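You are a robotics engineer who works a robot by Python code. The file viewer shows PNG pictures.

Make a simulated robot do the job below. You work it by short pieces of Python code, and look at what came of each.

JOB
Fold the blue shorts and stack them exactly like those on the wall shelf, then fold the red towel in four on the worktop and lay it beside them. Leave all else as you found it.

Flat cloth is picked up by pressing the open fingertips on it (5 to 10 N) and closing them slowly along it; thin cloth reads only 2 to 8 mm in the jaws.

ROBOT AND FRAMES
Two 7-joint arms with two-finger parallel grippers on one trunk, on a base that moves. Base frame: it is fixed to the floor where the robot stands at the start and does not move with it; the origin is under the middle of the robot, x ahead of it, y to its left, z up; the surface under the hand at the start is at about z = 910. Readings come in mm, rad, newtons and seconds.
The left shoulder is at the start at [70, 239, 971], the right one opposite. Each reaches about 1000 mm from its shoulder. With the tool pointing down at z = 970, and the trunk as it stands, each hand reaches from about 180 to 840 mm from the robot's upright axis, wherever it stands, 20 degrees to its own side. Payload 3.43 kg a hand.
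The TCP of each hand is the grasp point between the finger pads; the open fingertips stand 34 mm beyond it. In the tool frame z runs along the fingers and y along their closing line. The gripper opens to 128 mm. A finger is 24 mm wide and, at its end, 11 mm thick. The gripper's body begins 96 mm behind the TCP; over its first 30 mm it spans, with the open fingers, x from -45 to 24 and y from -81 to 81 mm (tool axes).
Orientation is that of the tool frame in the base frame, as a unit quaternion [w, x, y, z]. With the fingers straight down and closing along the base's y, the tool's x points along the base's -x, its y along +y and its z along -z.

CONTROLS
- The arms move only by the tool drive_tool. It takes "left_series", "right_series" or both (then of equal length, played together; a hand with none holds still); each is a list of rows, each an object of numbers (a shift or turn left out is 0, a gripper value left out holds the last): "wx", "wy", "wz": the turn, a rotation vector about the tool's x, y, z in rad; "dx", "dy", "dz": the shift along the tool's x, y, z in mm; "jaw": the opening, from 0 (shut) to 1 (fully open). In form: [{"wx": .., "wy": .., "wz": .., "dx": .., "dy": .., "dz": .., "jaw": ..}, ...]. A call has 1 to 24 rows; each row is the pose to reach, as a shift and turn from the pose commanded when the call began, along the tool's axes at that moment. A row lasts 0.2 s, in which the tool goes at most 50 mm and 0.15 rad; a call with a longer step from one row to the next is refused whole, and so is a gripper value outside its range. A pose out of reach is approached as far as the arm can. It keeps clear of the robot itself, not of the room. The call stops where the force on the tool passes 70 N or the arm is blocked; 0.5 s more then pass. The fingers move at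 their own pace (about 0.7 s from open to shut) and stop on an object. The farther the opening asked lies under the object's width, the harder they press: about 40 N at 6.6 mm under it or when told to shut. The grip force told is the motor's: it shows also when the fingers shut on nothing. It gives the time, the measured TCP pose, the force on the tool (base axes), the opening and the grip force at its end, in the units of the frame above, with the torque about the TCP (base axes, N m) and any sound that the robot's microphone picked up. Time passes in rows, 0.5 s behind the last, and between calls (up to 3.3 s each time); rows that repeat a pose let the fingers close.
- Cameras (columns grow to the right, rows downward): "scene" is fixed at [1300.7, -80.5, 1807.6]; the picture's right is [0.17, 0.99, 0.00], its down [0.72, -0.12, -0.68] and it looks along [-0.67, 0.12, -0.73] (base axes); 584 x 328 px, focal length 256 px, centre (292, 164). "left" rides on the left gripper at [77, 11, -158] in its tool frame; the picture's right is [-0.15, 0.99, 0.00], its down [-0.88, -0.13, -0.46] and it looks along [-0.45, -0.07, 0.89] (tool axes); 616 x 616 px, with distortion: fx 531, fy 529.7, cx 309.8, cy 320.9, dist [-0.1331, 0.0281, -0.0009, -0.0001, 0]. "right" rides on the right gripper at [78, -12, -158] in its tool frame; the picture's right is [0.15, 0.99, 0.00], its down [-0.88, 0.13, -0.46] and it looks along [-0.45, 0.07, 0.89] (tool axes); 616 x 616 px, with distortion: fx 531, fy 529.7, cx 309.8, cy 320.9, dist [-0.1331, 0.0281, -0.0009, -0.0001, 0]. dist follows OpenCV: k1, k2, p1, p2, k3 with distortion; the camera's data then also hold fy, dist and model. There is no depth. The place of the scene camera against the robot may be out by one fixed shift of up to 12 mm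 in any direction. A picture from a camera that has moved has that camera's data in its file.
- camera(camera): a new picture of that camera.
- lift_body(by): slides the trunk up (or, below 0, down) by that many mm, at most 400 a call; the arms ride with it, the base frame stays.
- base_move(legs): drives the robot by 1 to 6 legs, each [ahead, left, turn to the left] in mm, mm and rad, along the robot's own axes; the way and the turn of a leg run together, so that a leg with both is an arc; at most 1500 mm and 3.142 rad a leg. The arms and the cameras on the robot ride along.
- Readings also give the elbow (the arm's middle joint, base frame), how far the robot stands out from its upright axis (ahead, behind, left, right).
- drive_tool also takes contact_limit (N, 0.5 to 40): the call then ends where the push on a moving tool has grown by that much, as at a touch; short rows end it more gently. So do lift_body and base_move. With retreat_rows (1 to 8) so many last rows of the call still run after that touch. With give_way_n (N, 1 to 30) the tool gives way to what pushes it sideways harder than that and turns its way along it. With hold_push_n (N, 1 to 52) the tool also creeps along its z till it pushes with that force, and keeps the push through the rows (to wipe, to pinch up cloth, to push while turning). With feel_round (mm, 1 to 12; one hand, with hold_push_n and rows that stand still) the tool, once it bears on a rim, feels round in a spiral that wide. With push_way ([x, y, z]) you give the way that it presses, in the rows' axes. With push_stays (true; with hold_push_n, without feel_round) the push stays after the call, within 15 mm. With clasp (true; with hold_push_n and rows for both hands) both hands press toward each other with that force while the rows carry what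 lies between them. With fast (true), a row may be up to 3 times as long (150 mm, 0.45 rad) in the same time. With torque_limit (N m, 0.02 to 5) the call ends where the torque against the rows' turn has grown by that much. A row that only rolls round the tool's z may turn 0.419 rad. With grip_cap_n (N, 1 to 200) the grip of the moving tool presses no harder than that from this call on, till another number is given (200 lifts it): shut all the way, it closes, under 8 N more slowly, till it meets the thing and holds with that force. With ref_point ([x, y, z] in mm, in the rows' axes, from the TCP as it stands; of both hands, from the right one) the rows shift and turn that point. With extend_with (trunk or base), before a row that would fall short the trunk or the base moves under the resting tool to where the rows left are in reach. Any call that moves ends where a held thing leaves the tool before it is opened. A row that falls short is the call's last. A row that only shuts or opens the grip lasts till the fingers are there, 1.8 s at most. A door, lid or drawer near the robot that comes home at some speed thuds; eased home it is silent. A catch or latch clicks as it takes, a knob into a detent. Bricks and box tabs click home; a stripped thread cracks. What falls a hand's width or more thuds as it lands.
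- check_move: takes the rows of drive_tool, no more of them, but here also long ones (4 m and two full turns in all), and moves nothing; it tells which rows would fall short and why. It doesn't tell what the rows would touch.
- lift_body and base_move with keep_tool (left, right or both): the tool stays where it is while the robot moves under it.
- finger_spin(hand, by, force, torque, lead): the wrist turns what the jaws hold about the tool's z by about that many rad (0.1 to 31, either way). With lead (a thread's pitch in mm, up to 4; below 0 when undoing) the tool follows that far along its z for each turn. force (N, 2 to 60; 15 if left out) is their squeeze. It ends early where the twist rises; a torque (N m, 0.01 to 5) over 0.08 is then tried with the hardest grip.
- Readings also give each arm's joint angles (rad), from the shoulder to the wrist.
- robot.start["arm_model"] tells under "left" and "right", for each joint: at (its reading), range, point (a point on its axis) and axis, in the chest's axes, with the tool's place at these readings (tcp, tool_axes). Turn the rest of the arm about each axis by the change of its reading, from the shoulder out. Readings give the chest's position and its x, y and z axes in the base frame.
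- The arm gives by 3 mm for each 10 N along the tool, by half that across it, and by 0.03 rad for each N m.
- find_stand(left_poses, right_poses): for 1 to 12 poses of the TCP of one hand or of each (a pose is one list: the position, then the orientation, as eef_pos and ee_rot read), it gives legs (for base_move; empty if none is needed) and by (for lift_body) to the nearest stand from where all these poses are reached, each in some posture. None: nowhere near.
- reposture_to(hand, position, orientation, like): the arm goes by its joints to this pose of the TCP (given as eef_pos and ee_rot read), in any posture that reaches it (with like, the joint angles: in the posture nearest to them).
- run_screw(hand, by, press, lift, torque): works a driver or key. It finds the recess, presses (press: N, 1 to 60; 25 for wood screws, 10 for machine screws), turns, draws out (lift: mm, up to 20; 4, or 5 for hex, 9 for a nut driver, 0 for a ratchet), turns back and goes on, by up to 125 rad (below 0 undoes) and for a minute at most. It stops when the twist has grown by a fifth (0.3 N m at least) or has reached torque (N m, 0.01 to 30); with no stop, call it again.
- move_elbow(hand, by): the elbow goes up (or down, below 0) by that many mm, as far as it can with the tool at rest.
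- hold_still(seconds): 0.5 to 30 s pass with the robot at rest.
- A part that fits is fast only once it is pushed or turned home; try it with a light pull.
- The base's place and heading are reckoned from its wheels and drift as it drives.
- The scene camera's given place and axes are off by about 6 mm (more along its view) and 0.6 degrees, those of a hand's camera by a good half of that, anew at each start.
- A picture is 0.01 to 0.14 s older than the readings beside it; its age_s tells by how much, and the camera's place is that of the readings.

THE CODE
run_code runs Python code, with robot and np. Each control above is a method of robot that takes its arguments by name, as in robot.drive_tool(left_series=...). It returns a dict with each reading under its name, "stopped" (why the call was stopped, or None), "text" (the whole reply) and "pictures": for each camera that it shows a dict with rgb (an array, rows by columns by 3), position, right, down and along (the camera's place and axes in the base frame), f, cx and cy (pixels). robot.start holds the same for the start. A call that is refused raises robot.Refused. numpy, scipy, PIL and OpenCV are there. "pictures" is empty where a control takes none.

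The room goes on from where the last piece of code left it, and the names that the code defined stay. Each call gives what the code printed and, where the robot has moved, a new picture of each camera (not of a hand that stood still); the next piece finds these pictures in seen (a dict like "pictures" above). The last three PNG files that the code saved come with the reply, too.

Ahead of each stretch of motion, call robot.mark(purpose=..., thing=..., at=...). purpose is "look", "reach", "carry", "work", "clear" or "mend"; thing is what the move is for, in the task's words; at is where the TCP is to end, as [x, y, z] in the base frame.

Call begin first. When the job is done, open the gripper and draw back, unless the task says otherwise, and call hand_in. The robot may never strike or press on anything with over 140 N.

Request:
begin()

```text
The code runs in /workdir/runs/start0.
t: 0.0
left_eef_pos: [601.8, 254.1, 1074.2]
left_ee_rot: [0.0, -0.001, 1.0, 0.0]
left_wrist_force: [0.0, 0.0, 0.0]
left_moment: [0.0, 0.0, 0.0]
left_grip_width: 128.0
left_finger_force: 0.0
left_joint angles: [2.101, 0.632, -1.491, 1.408, -1.183, 2.011, -2.258]
left_elbow: [384.0, 466.0, 1158.0]
right_eef_pos: [568.7, -255.6, 1058.8]
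right_ee_rot: [-0.001, 0.0, 1.0, 0.0]
right_wrist_force: [0.0, 0.0, 0.0]
right_moment: [0.0, 0.0, 0.0]
right_grip_width: 128.0
right_finger_force: 0.1
right_joint angles: [2.068, 0.696, -1.431, 1.566, -1.159, 2.011, -2.152]
right_elbow: [375.0, -489.0, 1142.0]
trunk travel left (down, up): [-451.0, 489.0]
robot x, y, heading: [3.0, 1.8, -0.003]
stands out: [660.0, 300.0, 540.0, 570.0]
chest position: [4.1, -0.1, 970.7]
chest axes: [[1.0, 0.0, -0.0042], [0.0, 1.0, 0.0001], [0.0042, -0.0001, 1.0]]
at 0 s; pictures: scene, right, left
```

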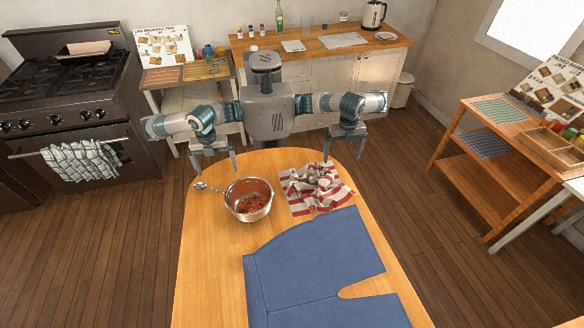

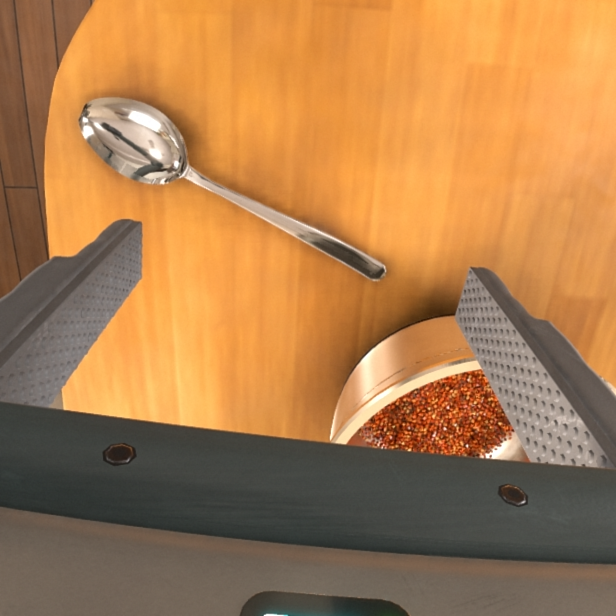

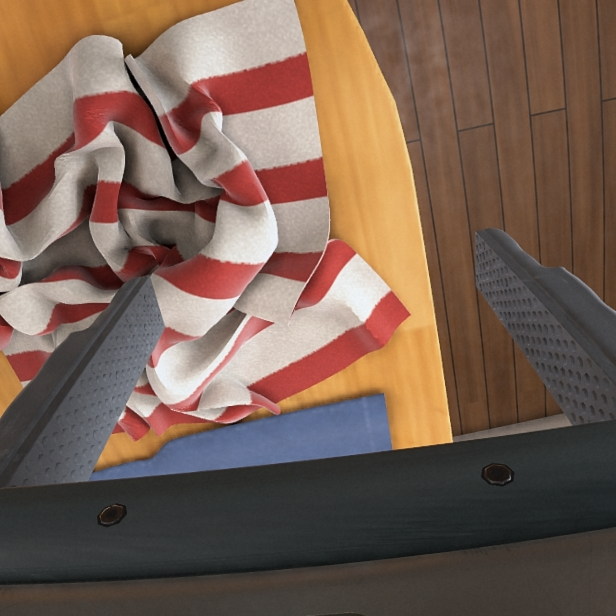

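```python
from PIL import Image
import json
s=robot.start
print(s.keys())
for k,p in s['pictures'].items():
    print(k,{a:(b if a!='rgb' else b.shape) for a,b in p.items()})
im=Image.fromarray(s['pictures']['scene']['rgb']); im.resize((1752,984),Image.LANCZOS).save('scene0.png')
print(s['arm_model'])
print(s['text'])
```

```text
dict_keys(['stopped', 'text', 't', 'left_eef_pos', 'left_ee_rot', 'left_wrist_force', 'left_moment', 'left_grip_width', 'left_finger_force', 'left_joint angles', 'left_elbow', 'right_eef_pos', 'right_ee_rot', 'right_wrist_force', 'right_moment', 'right_grip_width', 'right_finger_force', 'right_joint angles', 'right_elbow', 'trunk travel left (down, up)', 'robot x, y, heading', 'stands out', 'chest position', 'chest axes', 'pictures', 'arm_model'])
scene {'position': array([1300.7,  -80.5, 1807.6]), 'right': array([0.1689, 0.9856, 0.    ]), 'down': array([ 0.7208, -0.1235, -0.6821]), 'along': array([-0.6723,  0.1152, -0.7313]), 'f': 256.1, 'cx': 292.0, 'cy': 164.0, 'age_s': 0.07, 'rgb': (328, 584, 3)}
right {'position': array([ 491.7, -267.4, 1216.7]), 'right': array([-1.473e-01,  9.891e-01, -2.000e-04]), 'down': array([0.8807, 0.1312, 0.4553]), 'along': array([ 0.4503,  0.0669, -0.8904]), 'f': 531.0, 'cx': 309.8, 'cy': 320.9, 'fy': 529.7, 'dist': array([-1.331e-01,  2.810e-02, -9.000e-04, -1.000e-04,  0.000e+00]), 'model': 'radial', 'age_s': 0.051, 'rgb': (616, 616, 3)}
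left {'position': array([ 524.1,  263.9, 1232.7]), 'right': array([1.445e-01, 9.895e-01, 2.000e-04]), 'down': array([ 0.8807, -0.1288,  0.4558]), 'along': array([ 0.4511, -0.0656, -0.8901]), 'f': 531.0, 'cx': 309.8, 'cy': 320.9, 'fy': 529.7, 'dist': array([-1.331e-01,  2.810e-02, -9.000e-04, -1.000e-04,  0.000e+00]), 'model': 'radial', 'age_s': 0.029, 'rgb': (616, 616, 3)}
{'left': {'at': [2.10085, 0.63163, -1.49034, 1.40918, -1.18386, 2.01079, -2.25758], 'range': [[-1.15192, 2.96706], [-0.40143, 2.56563], [-2.56563, 2.56563], [0.03491, 2.51327], [-2.86234, 2.86234], [-2.00713, 2.00713], [-3.00197, 3.00197]], 'point': [[65.9, 163.4, 0.6], [65.9, 239.5, 0.6], [155.2, 315.4, 53.4], [378.7, 466.2, 188.7], [460.2, 414.2, 246.4], [590.9, 254.2, 344.8], [591.3, 254.2, 289.8]], 'axis': [[0.0, -1.0, 0.0001], [-0.5092, 0.0001, 0.8606], [-0.6946, -0.5905, -0.411], [0.5484, -0.0649, -0.8337], [-0.5713, 0.699, -0.4302], [0.7724, 0.6351, 0.0061], [-0.0077, -0.0003, 1.0]], 'slides': [False, False, False, False, False, False, False], 'tcp': [592.7, 254.2, 108.8], 'tool_axes': [[-1.0, -0.0013, -0.0077], [-0.0013, 1.0, 0.0003], [0.0077, 0.0003, -1.0]]}, 'right': {'at': [2.06856, 0.69569, -1.43152, 1.56539, -1.15907, 2.01044, -2.15182], 'range': [[-1.15192, 2.96706], [-0.40143, 2.56563], [-2.56563, 2.56563], [0.03491, 2.51327], [-2.86234, 2.86234], [-2.00713, 2.00713], [-3.00197, 3.00197]], 'point': [[65.9, -163.2, 0.6], [65.9, -239.4, 0.7], [152.4, -321.7, 48.1], [370.2, -489.1, 172.8], [445.2, -428.7, 231.0], [558.1, -255.5, 329.2], [558.5, -255.5, 274.2]], 'axis': [[0.0, -1.0, 0.0001], [0.4811, -0.0001, -0.8767], [0.6729, -0.6409, 0.3694], [-0.5545, -0.1066, 0.8253], [0.4932, 0.7567, 0.4291], [-0.8362, 0.5484, -0.006], [0.0071, -0.0001, -1.0]], 'slides': [False, False, False, False, False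, False, False], 'tcp': [559.8, -255.5, 93.3], 'tool_axes': [[-1.0, -0.0005, -0.0071], [-0.0005, 1.0, -0.0001], [0.0071, -0.0001, -1.0]]}}
t: 0.0
left_eef_pos: [601.8, 254.1, 1074.2]
left_ee_rot: [0.0, -0.001, 1.0, 0.0]
left_wrist_force: [0.0, 0.0, 0.0]
left_moment: [0.0, 0.0, 0.0]
left_grip_width: 128.0
left_finger_force: 0.0
left_joint angles: [2.101, 0.632, -1.491, 1.408, -1.183, 2.011, -2.258]
left_elbow: [384.0, 466.0, 1158.0]
right_eef_pos: [568.7, -255.6, 1058.8]
right_ee_rot: [-0.001, 0.0, 1.0, 0.0]
right_wrist_force: [0.0, 0.0, 0.0]
right_moment: [0.0, 0.0, 0.0]
right_grip_width: 128.0
right_finger_force: 0.1
right_joint angles: [2.068, 0.696, -1.431, 1.566, -1.159, 2.011, -2.152]
right_elbow: [375.0, -489.0, 1142.0]
trunk travel left (down, up): [-451.0, 489.0]
robot x, y, heading: [3.0, 1.8, -0.003]
stands out: [660.0, 300.0, 540.0, 570.0]
chest position: [4.1, -0.1, 970.7]
chest axes: [[1.0, 0.0, -0.0042], [0.0, 1.0, 0.0001], [0.0042, -0.0001, 1.0]]
at 0 s; pictures: scene0.png
```

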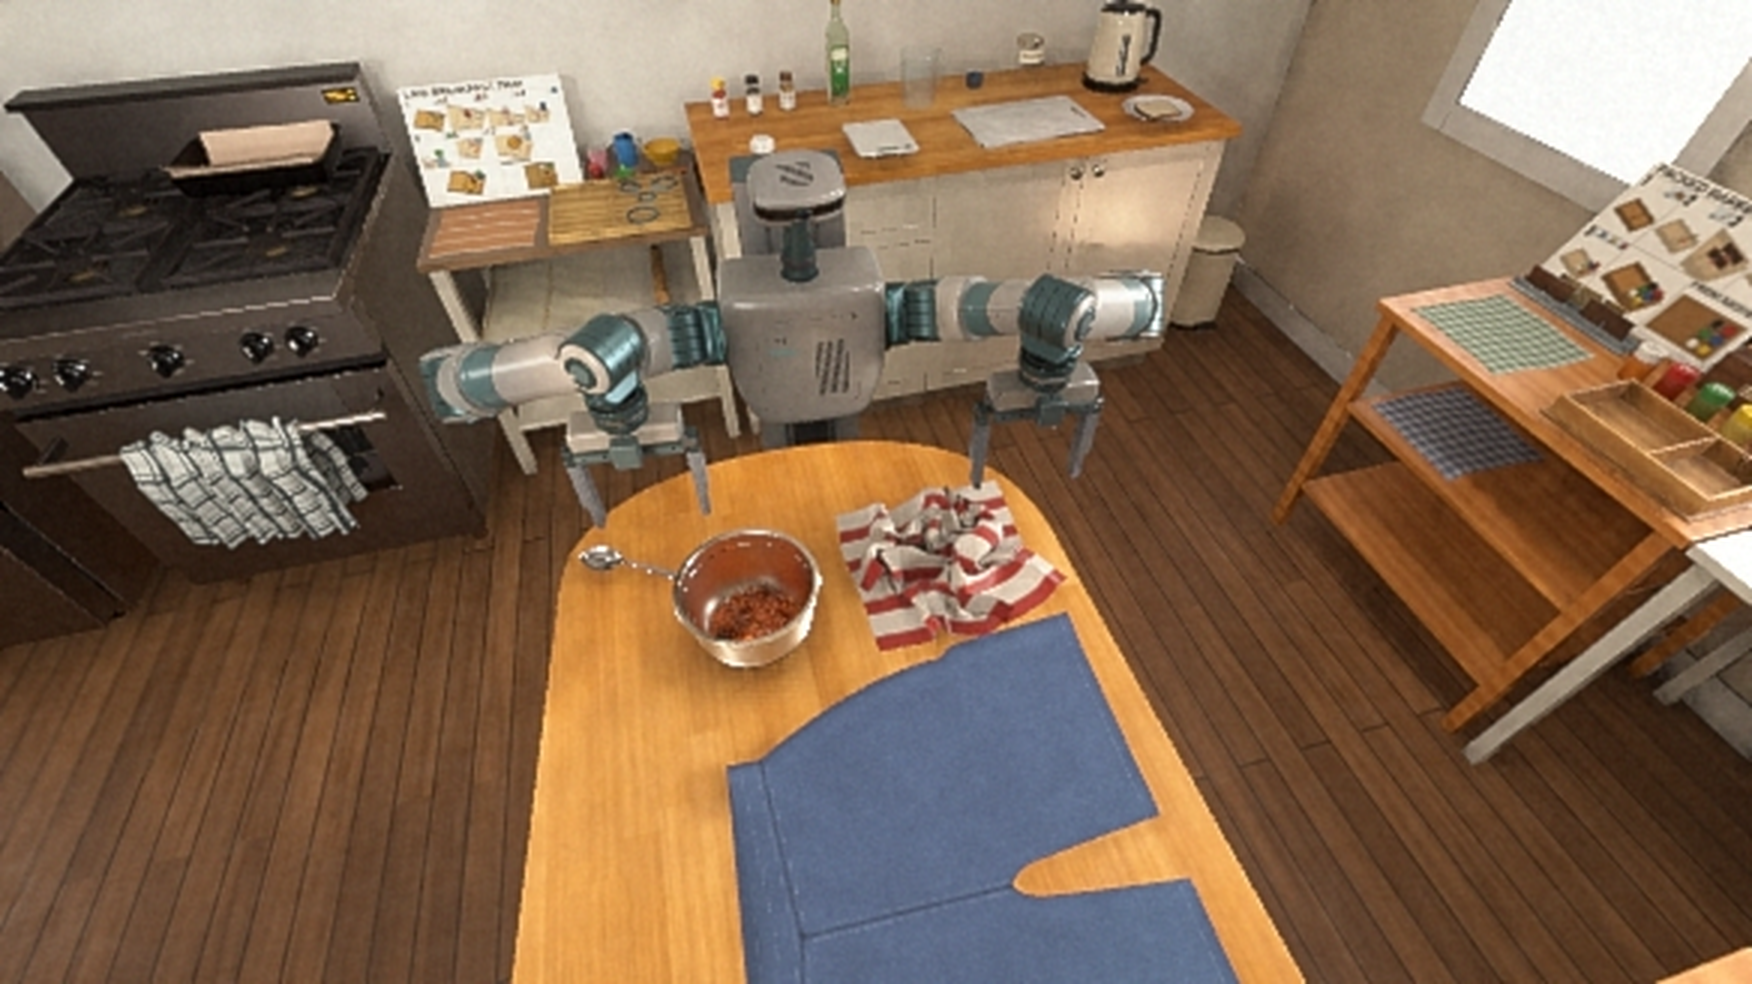

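```python
import cv2
from scipy.spatial.transform import Rotation as Rot, Slerp
from PIL import ImageDraw
def Kd(p):
    K=np.array([[p['f'],0,p['cx']],[0,p.get('fy',p['f']),p['cy']],[0,0,1.]])
    return K,np.array(p.get('dist',np.zeros(5)),float)
def Rc(p): return np.array([p['right'],p['down'],p['along']],float)
def ray(p,uv):
    K,d=Kd(p); uv=np.array(uv,float).reshape(-1,1,2)
    n=cv2.undistortPointsIter(uv,K,d,None,None,(3,50,1e-9)).reshape(-1,2)
    return np.c_[n,np.ones(len(n))]@Rc(p)
def unp(p,uv,z=910):
    r=ray(p,uv); o=np.array(p['position'],float)
    return o+r*((z-o[2])/r[:,2])[:,None]
def proj(p,P):
    K,d=Kd(p); c=(np.array(P,float).reshape(-1,3)-p['position'])@Rc(p).T
    x=c[:,0]/c[:,2]; y=c[:,1]/c[:,2]; r2=x*x+y*y
    k=1+d[0]*r2+d[1]*r2*r2
    xd=x*k+2*d[2]*x*y+d[3]*(r2+2*x*x); yd=y*k+d[2]*(r2+2*y*y)+2*d[3]*x*y
    uv=np.c_[K[0,0]*xd+K[0,2],K[1,1]*yd+K[1,2]]
    uv[(c[:,2]<=1)|(r2>3)]=-1e4
    return uv
def top(p,x0,x1,y0,y1,z=910,sc=1.0,grid=100,name=None):
    # picture: up=+x, left=+y
    xs=np.arange(x1,x0,-1/sc); ys=np.arange(y1,y0,-1/sc)
    X,Y=np.meshgrid(xs,ys,indexing='ij')
    uv=proj(p,np.c_[X.ravel(),Y.ravel(),np.full(X.size,z)]).astype(np.float32)
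    im=cv2.remap(p['rgb'],uv[:,0].reshape(X.shape),uv[:,1].reshape(X.shape),cv2.INTER_CUBIC)
    I=Image.fromarray(im); D=ImageDraw.Draw(I,'RGBA')
    if grid:
        for x in np.arange(np.ceil(x0/grid)*grid,x1,grid):
            D.line([(0,(x1-x)*sc),(I.width,(x1-x)*sc)],fill=(0,255,255,70)); D.text((2,(x1-x)*sc),'x%d'%x,fill=(255,255,0,255))
        for y in np.arange(np.ceil(y0/grid)*grid,y1,grid):
            D.line([((y1-y)*sc,0),((y1-y)*sc,I.height)],fill=(0,255,255,70)); D.text(((y1-y)*sc+2,2),'y%d'%y,fill=(255,255,0,255))
    if name: I.save(name)
    return I
S0=s['pictures']['scene']
top(S0,300,1500,-600,600,name='top.png')
top(S0,-1800,1800,-2200,2600,z=0,sc=0.25,grid=200,name='floor.png')
print(unp(S0,np.array([[728,767],[1067,613],[1158,815],[1015,885],[1192,880],[803,938],[1660,983],[1751,950]])/3-0.33))
```

```text
[[ 888.09591787 -190.99966878  910.        ]
 [ 745.82238719  283.38434448  910.        ]
 [1028.53659973  293.58963711  910.        ]
 [1072.67880604  110.13437806  910.        ]
 [1100.31306801  301.20327452  910.        ]
 [1084.68893294 -121.34023934  910.        ]
 [1269.56926212  720.57097104  910.        ]
 [1260.11925093  837.55464311  910.        ]]
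at 0 s; pictures: top.png, floor.png
```

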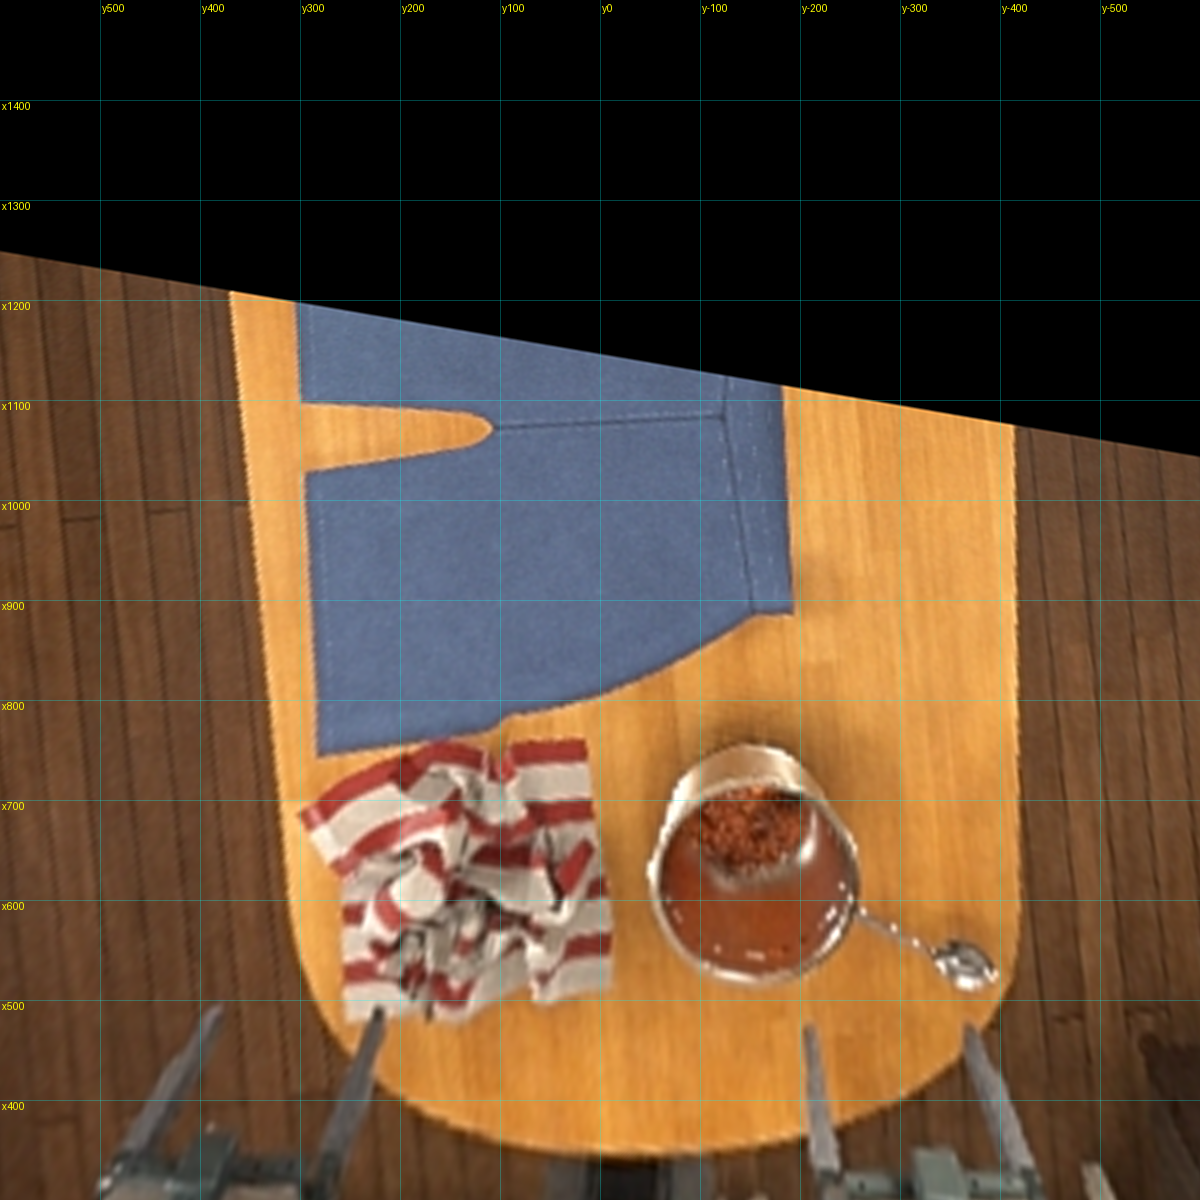

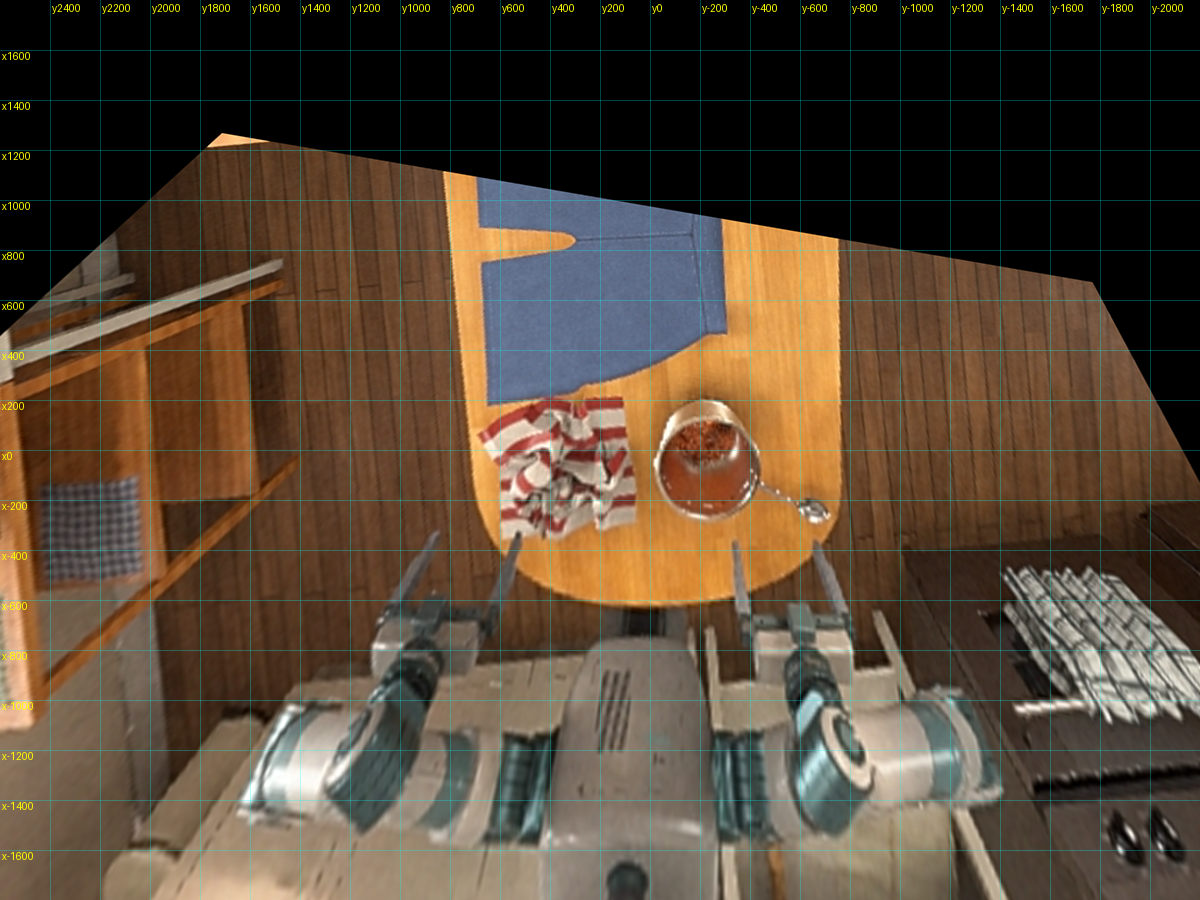

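```python
ST={'r':s}
def q2R(q): return Rot.from_quat([q[1],q[2],q[3],q[0]])
def R2q(R):
    q=R.as_quat(); return [float(q[3]),float(q[0]),float(q[1]),float(q[2])]
RD=q2R([0,0,1,0])
def ori(yaw=0,pitch=0,roll=0):
    # yaw about base z (deg); pitch: fingers tip toward heading; roll: fingers tip toward left of heading
    return Rot.from_euler('z',yaw,degrees=True)*Rot.from_euler('y',-pitch,degrees=True)*Rot.from_euler('x',roll,degrees=True)*RD
def upd(r):
    if 'left_eef_pos' in r: ST['r']=r
    return r
def pose(h):
    r=ST['r']; return np.array(r[h+'_eef_pos'],float),q2R(r[h+'_ee_rot'])
def show(r=None):
    r=r or ST['r']
    print('t',r['t'],'stopped',r['stopped'],'base',r.get('robot x, y, heading'),'chest z',r['chest position'][2])
    for h in('left','right'):
        R=q2R(r[h+'_ee_rot']).as_matrix()
        print(' ',h,np.round(r[h+'_eef_pos'],1),'z',np.round(R[:,2],2),'y',np.round(R[:,1],2),'F',r[h+'_wrist_force'],'w',r[h+'_grip_width'],'gf',r[h+'_finger_force'],'elb',r[h+'_elbow'])
    for l in r['text'].split('\n'):
        if not any(l.startswith(k) for k in('t:','left_','right_','trunk travel','robot x','stands out','chest')): print('  >',l)
def rows_from(h,poses):
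    p0,R0=pose(h); out=[]
    for p,R,j in poses:
        d=R0.inv().apply(np.array(p,float)-p0); w=(R0.inv()*R).as_rotvec()
        row=dict(dx=float(d[0]),dy=float(d[1]),dz=float(d[2]),wx=float(w[0]),wy=float(w[1]),wz=float(w[2]))
        if j is not None: row['jaw']=float(np.clip(j,0,1))
        out.append(row)
    return out
from scipy.interpolate import PchipInterpolator
def plan(wl=None,wr=None,v=40,w=0.12,ease=True,nmin=1):
    # waypoints (pos,R,jaw) for each hand (same count) -> synchronous smooth rows
    W={h:x for h,x in(('left',wl),('right',wr)) if x}
    n=len(next(iter(W.values())))
    P={};Rs={};J={}
    for h,x in W.items():
        p0,R0=pose(h); P[h]=[p0];Rs[h]=[R0];J[h]=[ST['r'][h+'_grip_width']/128]
        for a in x:
            P[h].append(np.array(a[0],float) if a[0] is not None else P[h][-1]); Rs[h].append(a[1] if a[1] is not None else Rs[h][-1]); J[h].append(a[2] if len(a)>2 else None)
    seg=[max(max(np.linalg.norm(P[h][i+1]-P[h][i])/v,(Rs[h][i].inv()*Rs[h][i+1]).magnitude()/w,0.05) for h in W) for i in range(n)]
    T=np.r_[0,np.cumsum(seg)]
    N=max(nmin,int(np.ceil(T[-1]+(1 if ease and T[-1]>2 else 0))))
    while True:
        wt=np.ones(N)
        if ease and N>3: wt[0]=wt[-1]=0.5
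        ts=np.cumsum(wt)/wt.sum()*T[-1]; ts[-1]=T[-1]; out={}; ok=True
        for h in W:
            pp=PchipInterpolator(T,np.array(P[h]))(ts) if n>1 else P[h][0]+np.outer(ts/T[-1],P[h][1]-P[h][0])
            rr=Slerp(T,Rot.concatenate(Rs[h]))(ts); js=[]
            for t in ts:
                i=min(n-1,int(np.searchsorted(T,t-1e-9))-1); i=max(i,0)
                js.append(next((J[h][k] for k in range(i+1,0,-1) if J[h][k] is not None),None))
            out[h]=[(pp[k],rr[k],js[k]) for k in range(N)]
            if np.linalg.norm(np.diff(np.vstack([P[h][0],pp]),axis=0),axis=1).max()>48: ok=False
        if ok: return out
        N+=1
def play(tr,**kw):
    N=len(next(iter(tr.values()))); k=int(np.ceil(N/24)); m=int(np.ceil(N/k))
    for i in range(0,N,m):
        a={h+'_series':rows_from(h,x[i:i+m]) for h,x in tr.items()}
        r=upd(robot.drive_tool(**a,**kw))
        if r['stopped']: break
    return r
def go(wl=None,wr=None,v=40,w=0.12,ease=True,nmin=1,**kw): return play(plan(wl,wr,v,w,ease,nmin),**kw)
def chk(wl=None,wr=None,v=40,w=0.12):
    tr=plan(wl,wr,v,w); N=len(next(iter(tr.values())))
    idx=np.unique(np.linspace(0,N-1,min(N,24)).round().astype(int))
    r=robot.check_move(**{h+'_series':rows_from(h,[x[i] for i in idx]) for h,x in tr.items()})
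    print(N,'rows:',r['text']); return r
def upr(p,name,sc=1.5):
    Image.fromarray(p['rgb'][::-1,::-1]).resize((int(p['rgb'].shape[1]*sc),int(p['rgb'].shape[0]*sc)),Image.LANCZOS).save(name)
chk([([680,300,1330],ori(25,60))],[([680,-280,1330],ori(-20,60))])
```

```text
11 rows: every row is in reach
at 0 s; pictures: scene
```

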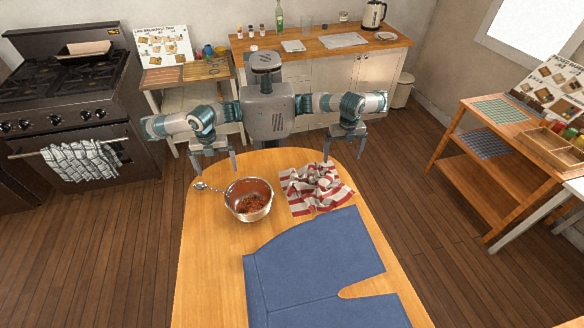

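```python
robot.mark(purpose='look',thing='wall shelf with the folded shorts',at=[680,300,1330])
r=go([([680,300,1330],ori(25,60))],[([680,-280,1330],ori(-20,60))]); show(r)
L1,R1=r['pictures']['left'],r['pictures']['right']
upr(L1,'l.png');upr(R1,'r.png')
```

```text
t 3.8 stopped None base [3.0, 1.8, -0.003] chest z 971.1
  left [ 678.2  299.5 1331. ] z [ 0.79  0.36 -0.5 ] y [-0.42  0.91 -0.  ] F [1.4, 1.8, -2.5] w 128.0 gf 0.0 elb [286.0, 431.0, 1290.0]
  right [ 678.8 -279.8 1330.7] z [ 0.81 -0.29 -0.5 ] y [0.34 0.94 0.  ] F [-1.0, 0.8, 2.1] w 128.0 gf 0.0 elb [296.0, -436.0, 1280.0]
  > left joints allow a turn about the tool's z of: [0.873, -5.236]
  > right joints allow a turn about the tool's z of: [5.236, -0.873]
Traceback (most recent call last):
  File "code4", line 4, in <module>
    L1,R1=r['pictures']['left'],r['pictures']['right']
          ~~~~~~~~~~~~~^^^^^^^^
KeyError: 'left'
at 4 s; pictures: scene, right, left
```

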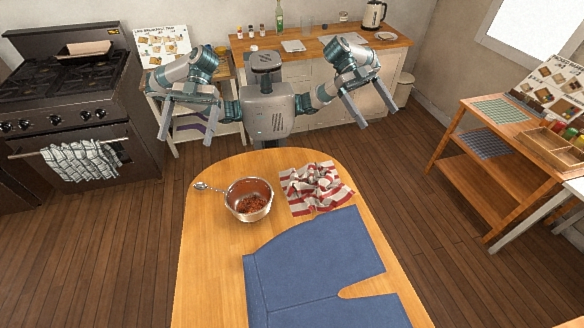

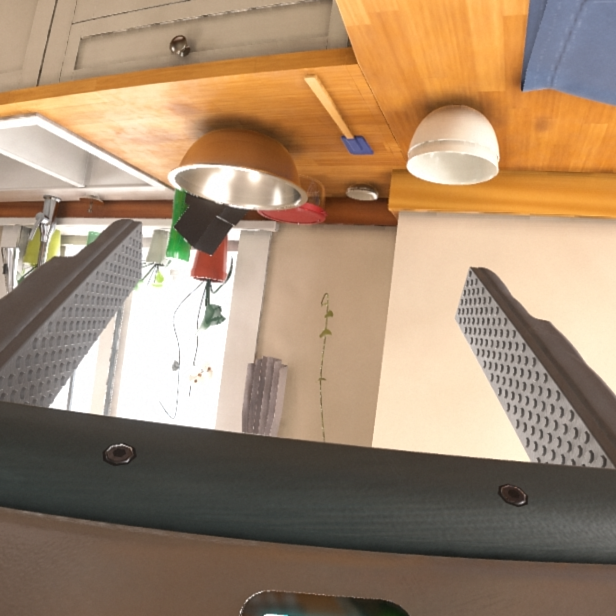

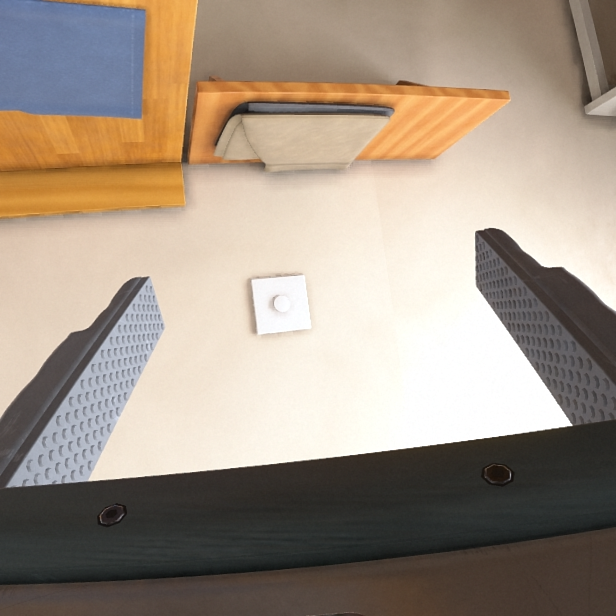

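```python
L1,R1=seen['left'],seen['right']
def crop(p,box,name,sc=3,flip=True):
    a=Image.fromarray(p['rgb']).crop(box); a=a.resize((int(a.width*sc),int(a.height*sc)),Image.LANCZOS)
    if flip: a=a.rotate(180)
    a.save(name)
crop(L1,(160,50,540,210),'l.png',4)
top(L1,1000,2000,-100,1100,name='tl.png')
top(R1,1000,2000,-900,300,name='tr.png')
print(L1['position'],L1['along'])
```

```text
[ 513.8  234.1 1343.2] [ 0.9314  0.36   -0.0545]
at 4 s; pictures: l.png, tl.png, tr.png
```

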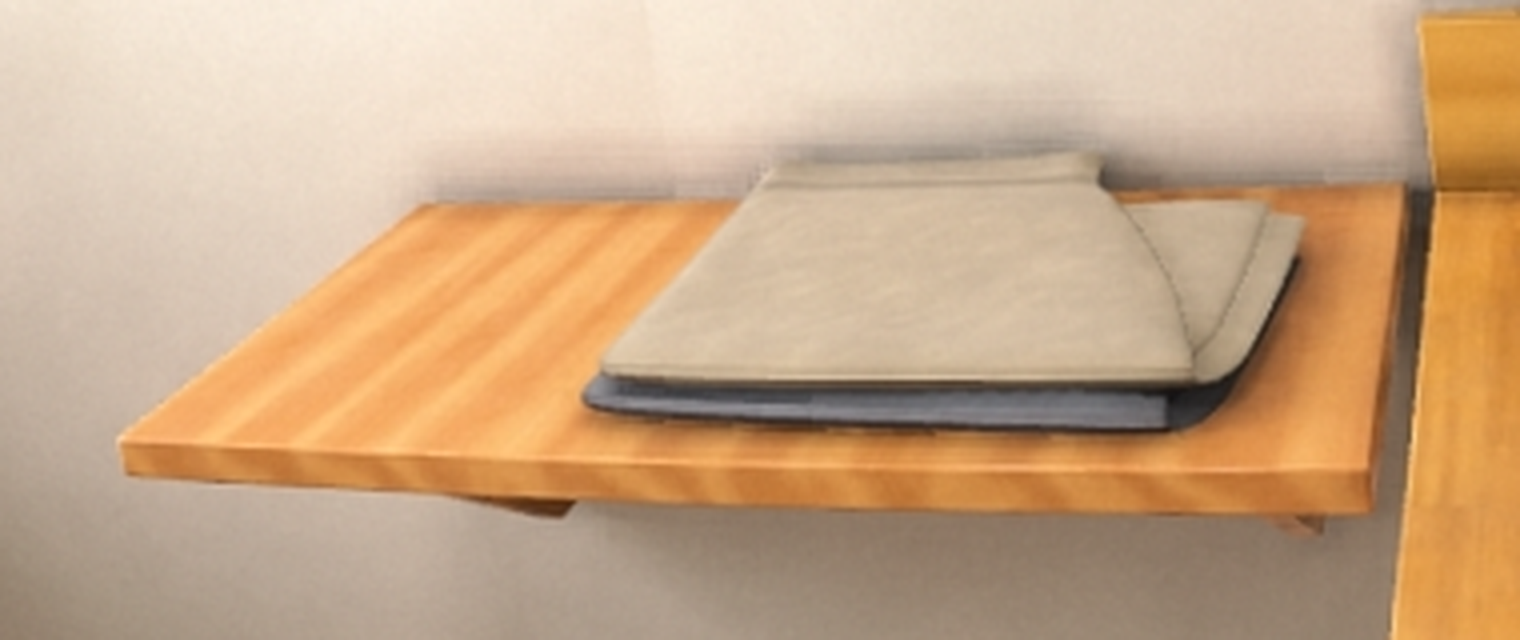

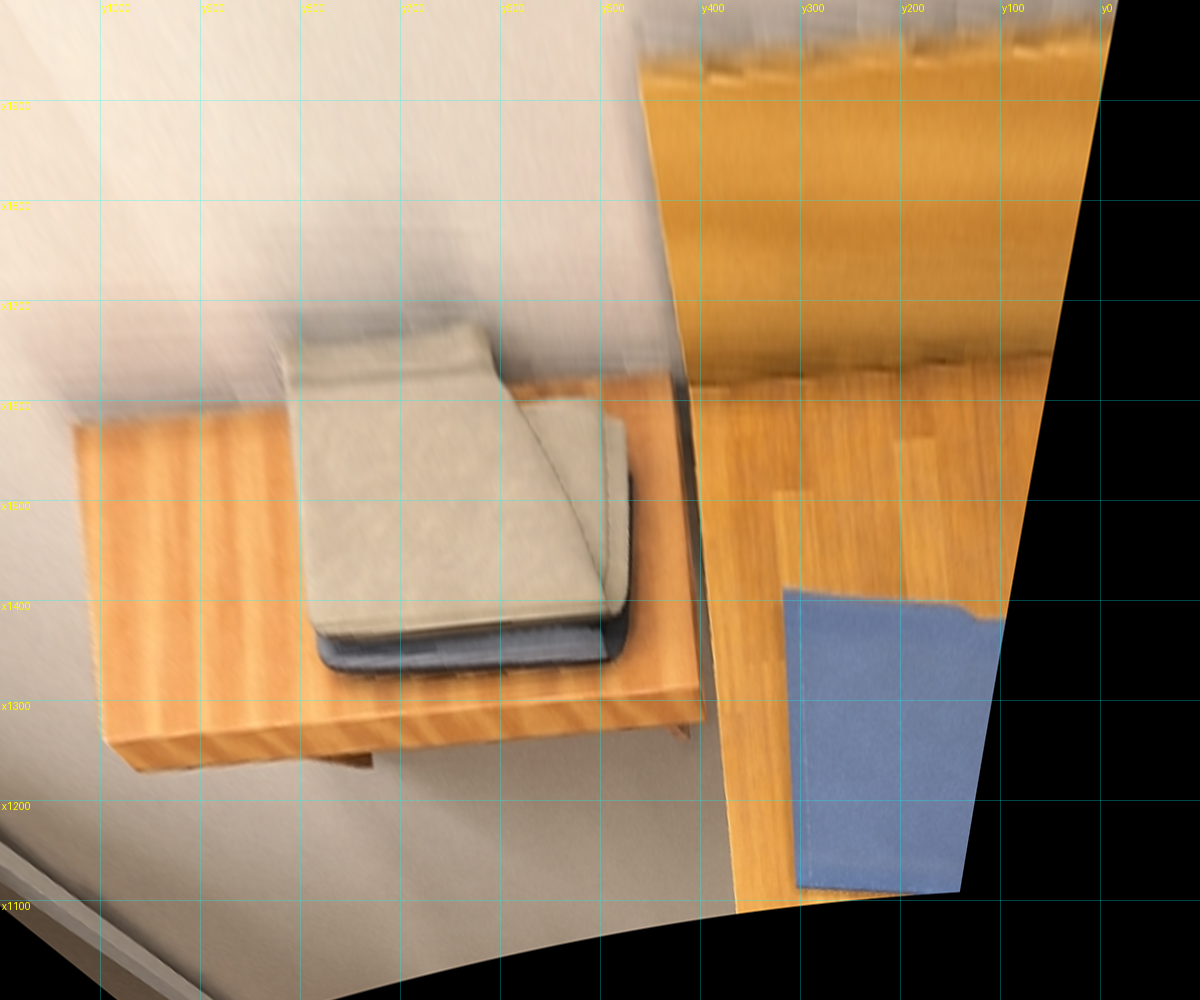

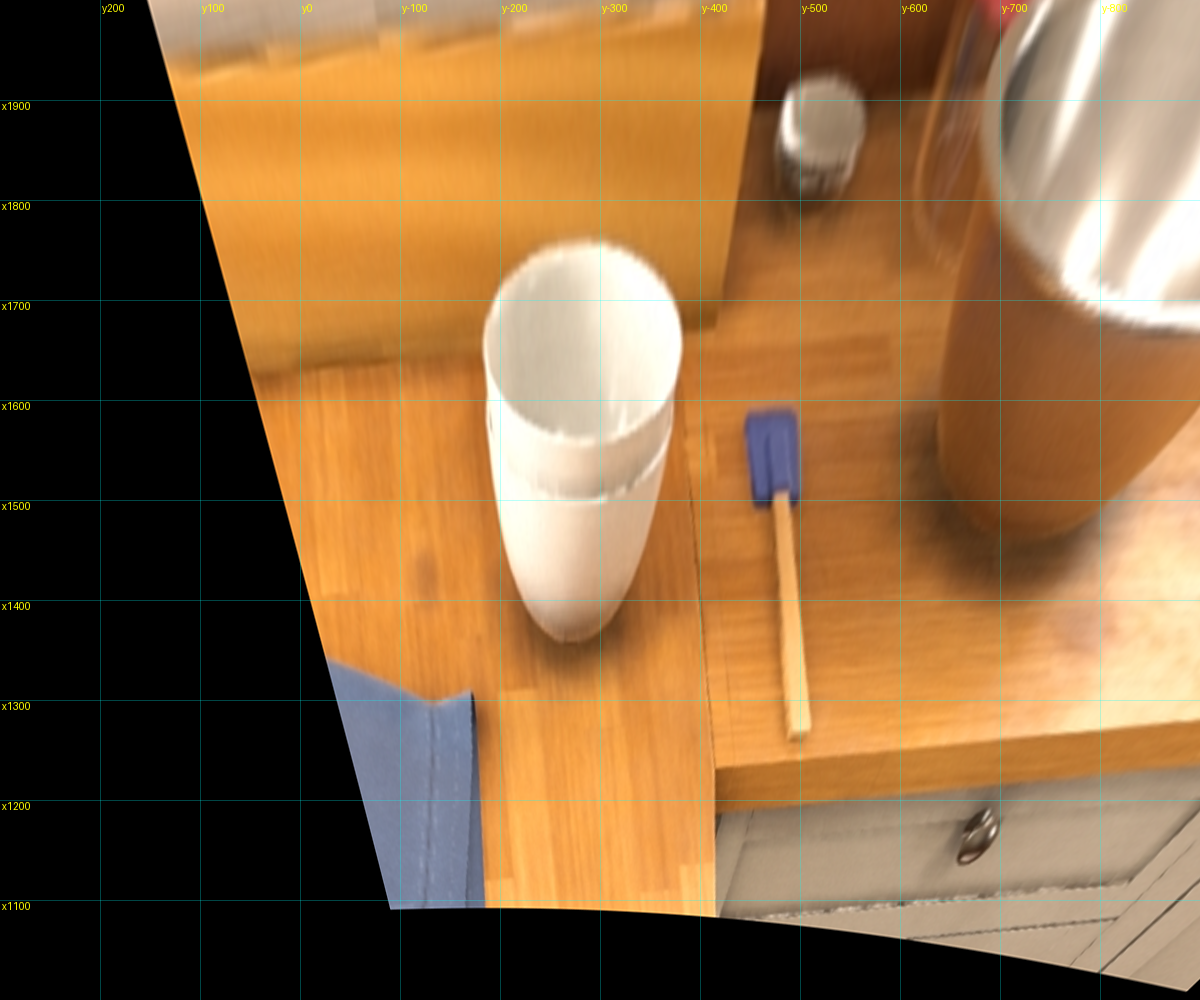

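```python
def base(): return np.array(ST['r']['robot x, y, heading'],float)
def legs_to(pts):
    x,y,h=base(); out=[]
    for X,Y,Hd in pts:
        H=np.radians(Hd); th=H-h
        d=np.array([[np.cos(h),np.sin(h)],[-np.sin(h),np.cos(h)]])@np.array([X-x,Y-y])
        V=np.eye(2) if abs(th)<1e-6 else np.array([[np.sin(th),-(1-np.cos(th))],[1-np.cos(th),np.sin(th)]])/th
        a=np.linalg.solve(V,d); out.append([float(a[0]),float(a[1]),float(th)]); x,y,h=X,Y,H
    return out
robot.mark(purpose='reach',thing='blue shorts',at=[750,650,1300])
r=upd(robot.lift_body(by=230,keep_tool='both')); show(r)
c=chk([([520,250,1300],ori(0,25))],[([520,-250,1300],ori(0,25))])
if 'every row' in c['text']:
    r=go([([520,250,1300],ori(0,25))],[([520,-250,1300],ori(0,25))]); show(r)
    L2=robot.camera(camera='left')['pictures']['left']; R2=robot.camera(camera='right')['pictures']['right']
    lg=legs_to([(250,860,-45)]); print(lg)
    r=upd(robot.base_move(legs=lg)); show(r)
```

```text
t 7.7 stopped None base [3.0, 1.8, -0.003] chest z 1200.9
  left [ 678.4  300.  1330. ] z [ 0.78  0.37 -0.5 ] y [-0.42  0.91 -0.  ] F [1.0, 2.2, -1.7] w 128.0 gf 0.0 elb [313.0, 503.0, 1438.0]
  right [ 678.3 -279.9 1330.3] z [ 0.81 -0.29 -0.5 ] y [ 0.34  0.94 -0.  ] F [-1.1, 1.1, 2.1] w 128.0 gf 0.0 elb [323.0, -508.0, 1422.0]
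8 rows: every row is in reach
t 9.9 stopped None base [3.0, 1.8, -0.003] chest z 1200.7
  left [ 520.4  249.7 1300.8] z [ 0.42  0.   -0.91] y [-0.  1.  0.] F [0.5, 0.4, -0.6] w 128.0 gf 0.1 elb [270.0, 542.0, 1432.0]
  right [ 520.6 -249.6 1299.7] z [ 0.42 -0.   -0.91] y [ 0.01  1.   -0.  ] F [-0.4, 0.3, 0.1] w 128.0 gf 0.1 elb [279.0, -543.9, 1420.0]
  > left joints allow a turn about the tool's z of: [1.047, -5.236]
  > right joints allow a turn about the tool's z of: [5.236, -1.047]
[[-104.18885111585902, 910.2857375311565, -0.7823981633974483]]
t 15.2 stopped None base [237.4, 857.4, -0.767] chest z 1200.8
  left [ 787.   678.8 1301. ] z [ 0.31 -0.29 -0.91] y [0.69 0.72 0.  ] F [1.3, 0.5, -1.1] w 128.0 gf 0.1 elb [807.0, 1063.0, 1432.0]
  right [ 442.6  317.4 1300.4] z [ 0.3  -0.29 -0.91] y [0.7  0.72 0.  ] F [0.0, 0.7, 0.6] w 128.0 gf 0.1 elb [65.0, 270.0, 1421.0]
  > cut short: leg 1
at 15 s; pictures: scene, right, left
```

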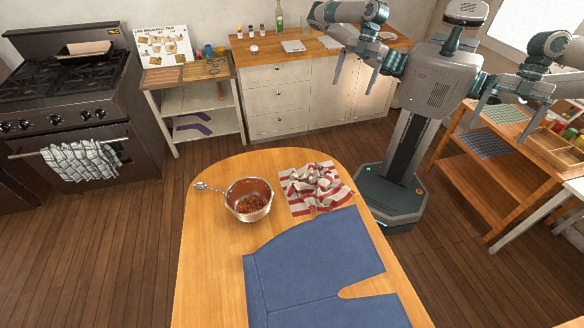

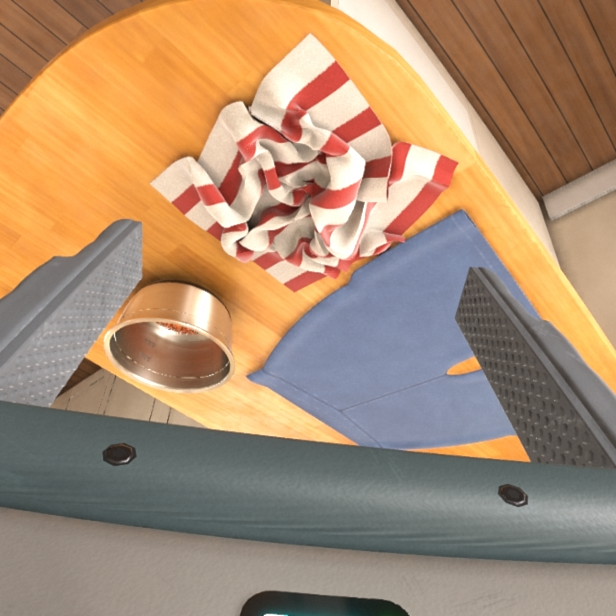

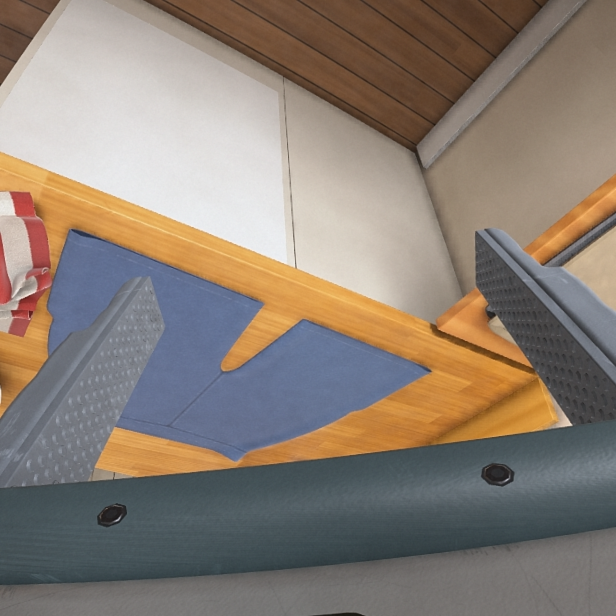

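```python
print(r['text'])
L3,R3,S3=seen['left'],seen['right'],seen['scene']
print('floor line',unp(L3,[(418,150),(283,76),(150,3)],0))
print('skirting',unp(L3,[(418,150),(547,0)],0))
print('table edge',unp(L3,[(0,152),(290,266),(540,372)],910))
print('shorts L3',unp(L3,[(72,229),(264,303),(304,319),(431,371),(236,461),(222,370)],912))
print('shorts R3',unp(R3,[(464,209),(247,378),(447,372),(341,410)],912))
def tri(ps,uvs):
    A=np.zeros((3,3));b=np.zeros(3)
    rs=[]
    for p,uv in zip(ps,uvs):
        d=ray(p,uv)[0]; d/=np.linalg.norm(d); M=np.eye(3)-np.outer(d,d); A+=M; b+=M@p['position']; rs.append(M)
    X=np.linalg.solve(A,b); return np.round(X,1),np.round([np.linalg.norm(M@(X-p['position'])) for M,p in zip(rs,ps)],1)
top(S3,-300,800,300,1400,z=200,sc=0.8,name='base.png')
top(R2,400,1500,-600,500,name='tr.png'); top(L2,400,1500,-400,700,name='tl.png')
```

```text
t: 15.2
left_eef_pos: [787.0, 678.8, 1301.0]
left_ee_rot: [0.202, 0.363, 0.906, -0.079]
left_wrist_force: [1.3, 0.5, -1.1]
left_moment: [-0.16, 0.16, -0.07]
left_grip_width: 128.0
left_finger_force: 0.1
left_joint angles: [2.447, 0.857, -1.754, 2.023, -1.253, 1.587, -2.0]
left_elbow: [807.0, 1063.0, 1432.0]
right_eef_pos: [442.6, 317.4, 1300.4]
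right_ee_rot: [0.201, 0.366, 0.905, -0.081]
right_wrist_force: [0.0, 0.7, 0.6]
right_moment: [-0.08, 0.03, -0.08]
right_grip_width: 128.0
right_finger_force: 0.1
right_joint angles: [2.391, 0.862, -1.681, 2.025, -1.272, 1.627, -1.979]
right_elbow: [65.0, 270.0, 1421.0]
trunk travel left (down, up): [-681.0, 259.0]
robot x, y, heading: [237.4, 857.4, -0.767]
stands out: [550.0, 300.0, 620.0, 620.0]
chest position: [241.0, 854.3, 1200.8]
chest axes: [[0.7237, -0.6901, -0.003], [0.6902, 0.7237, -0.0004], [0.0024, -0.0018, 1.0]]
cut short: leg 1
floor line [[1636.53336224  302.76026935    0.        ]
 [1151.18154294  242.68652063    0.        ]
 [ 764.76223297  206.37861939    0.        ]]
skirting [[1.63653336e+03 3.02760269e+02 0.00000000e+00]
 [1.56339773e+03 8.41937987e+02 2.27373675e-13]]
table edge [[ 654.87843289  343.06649157  910.        ]
 [1025.49232635  378.77108824  910.        ]
 [1591.09018264  422.69833157  910.        ]]
shorts L3 [[ 761.22617218  280.25754204  912.        ]
 [1039.73346973  297.01360731  912.        ]
 [1111.62111964  300.12300249  912.        ]
 [1397.36337939  309.51999598  912.        ]
 [1309.4582605  -204.30982999  912.        ]
 [1082.27731682  110.20712519  912.        ]]
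shorts R3 [[ 755.33697587  286.08774504  912.        ]
 [ 908.49652073 -195.52574176  912.        ]
 [1072.31588056  117.11958618  912.        ]
 [1092.61352448 -114.45142667  912.        ]]
at 15 s; pictures: base.png, tr.png, tl.png
```

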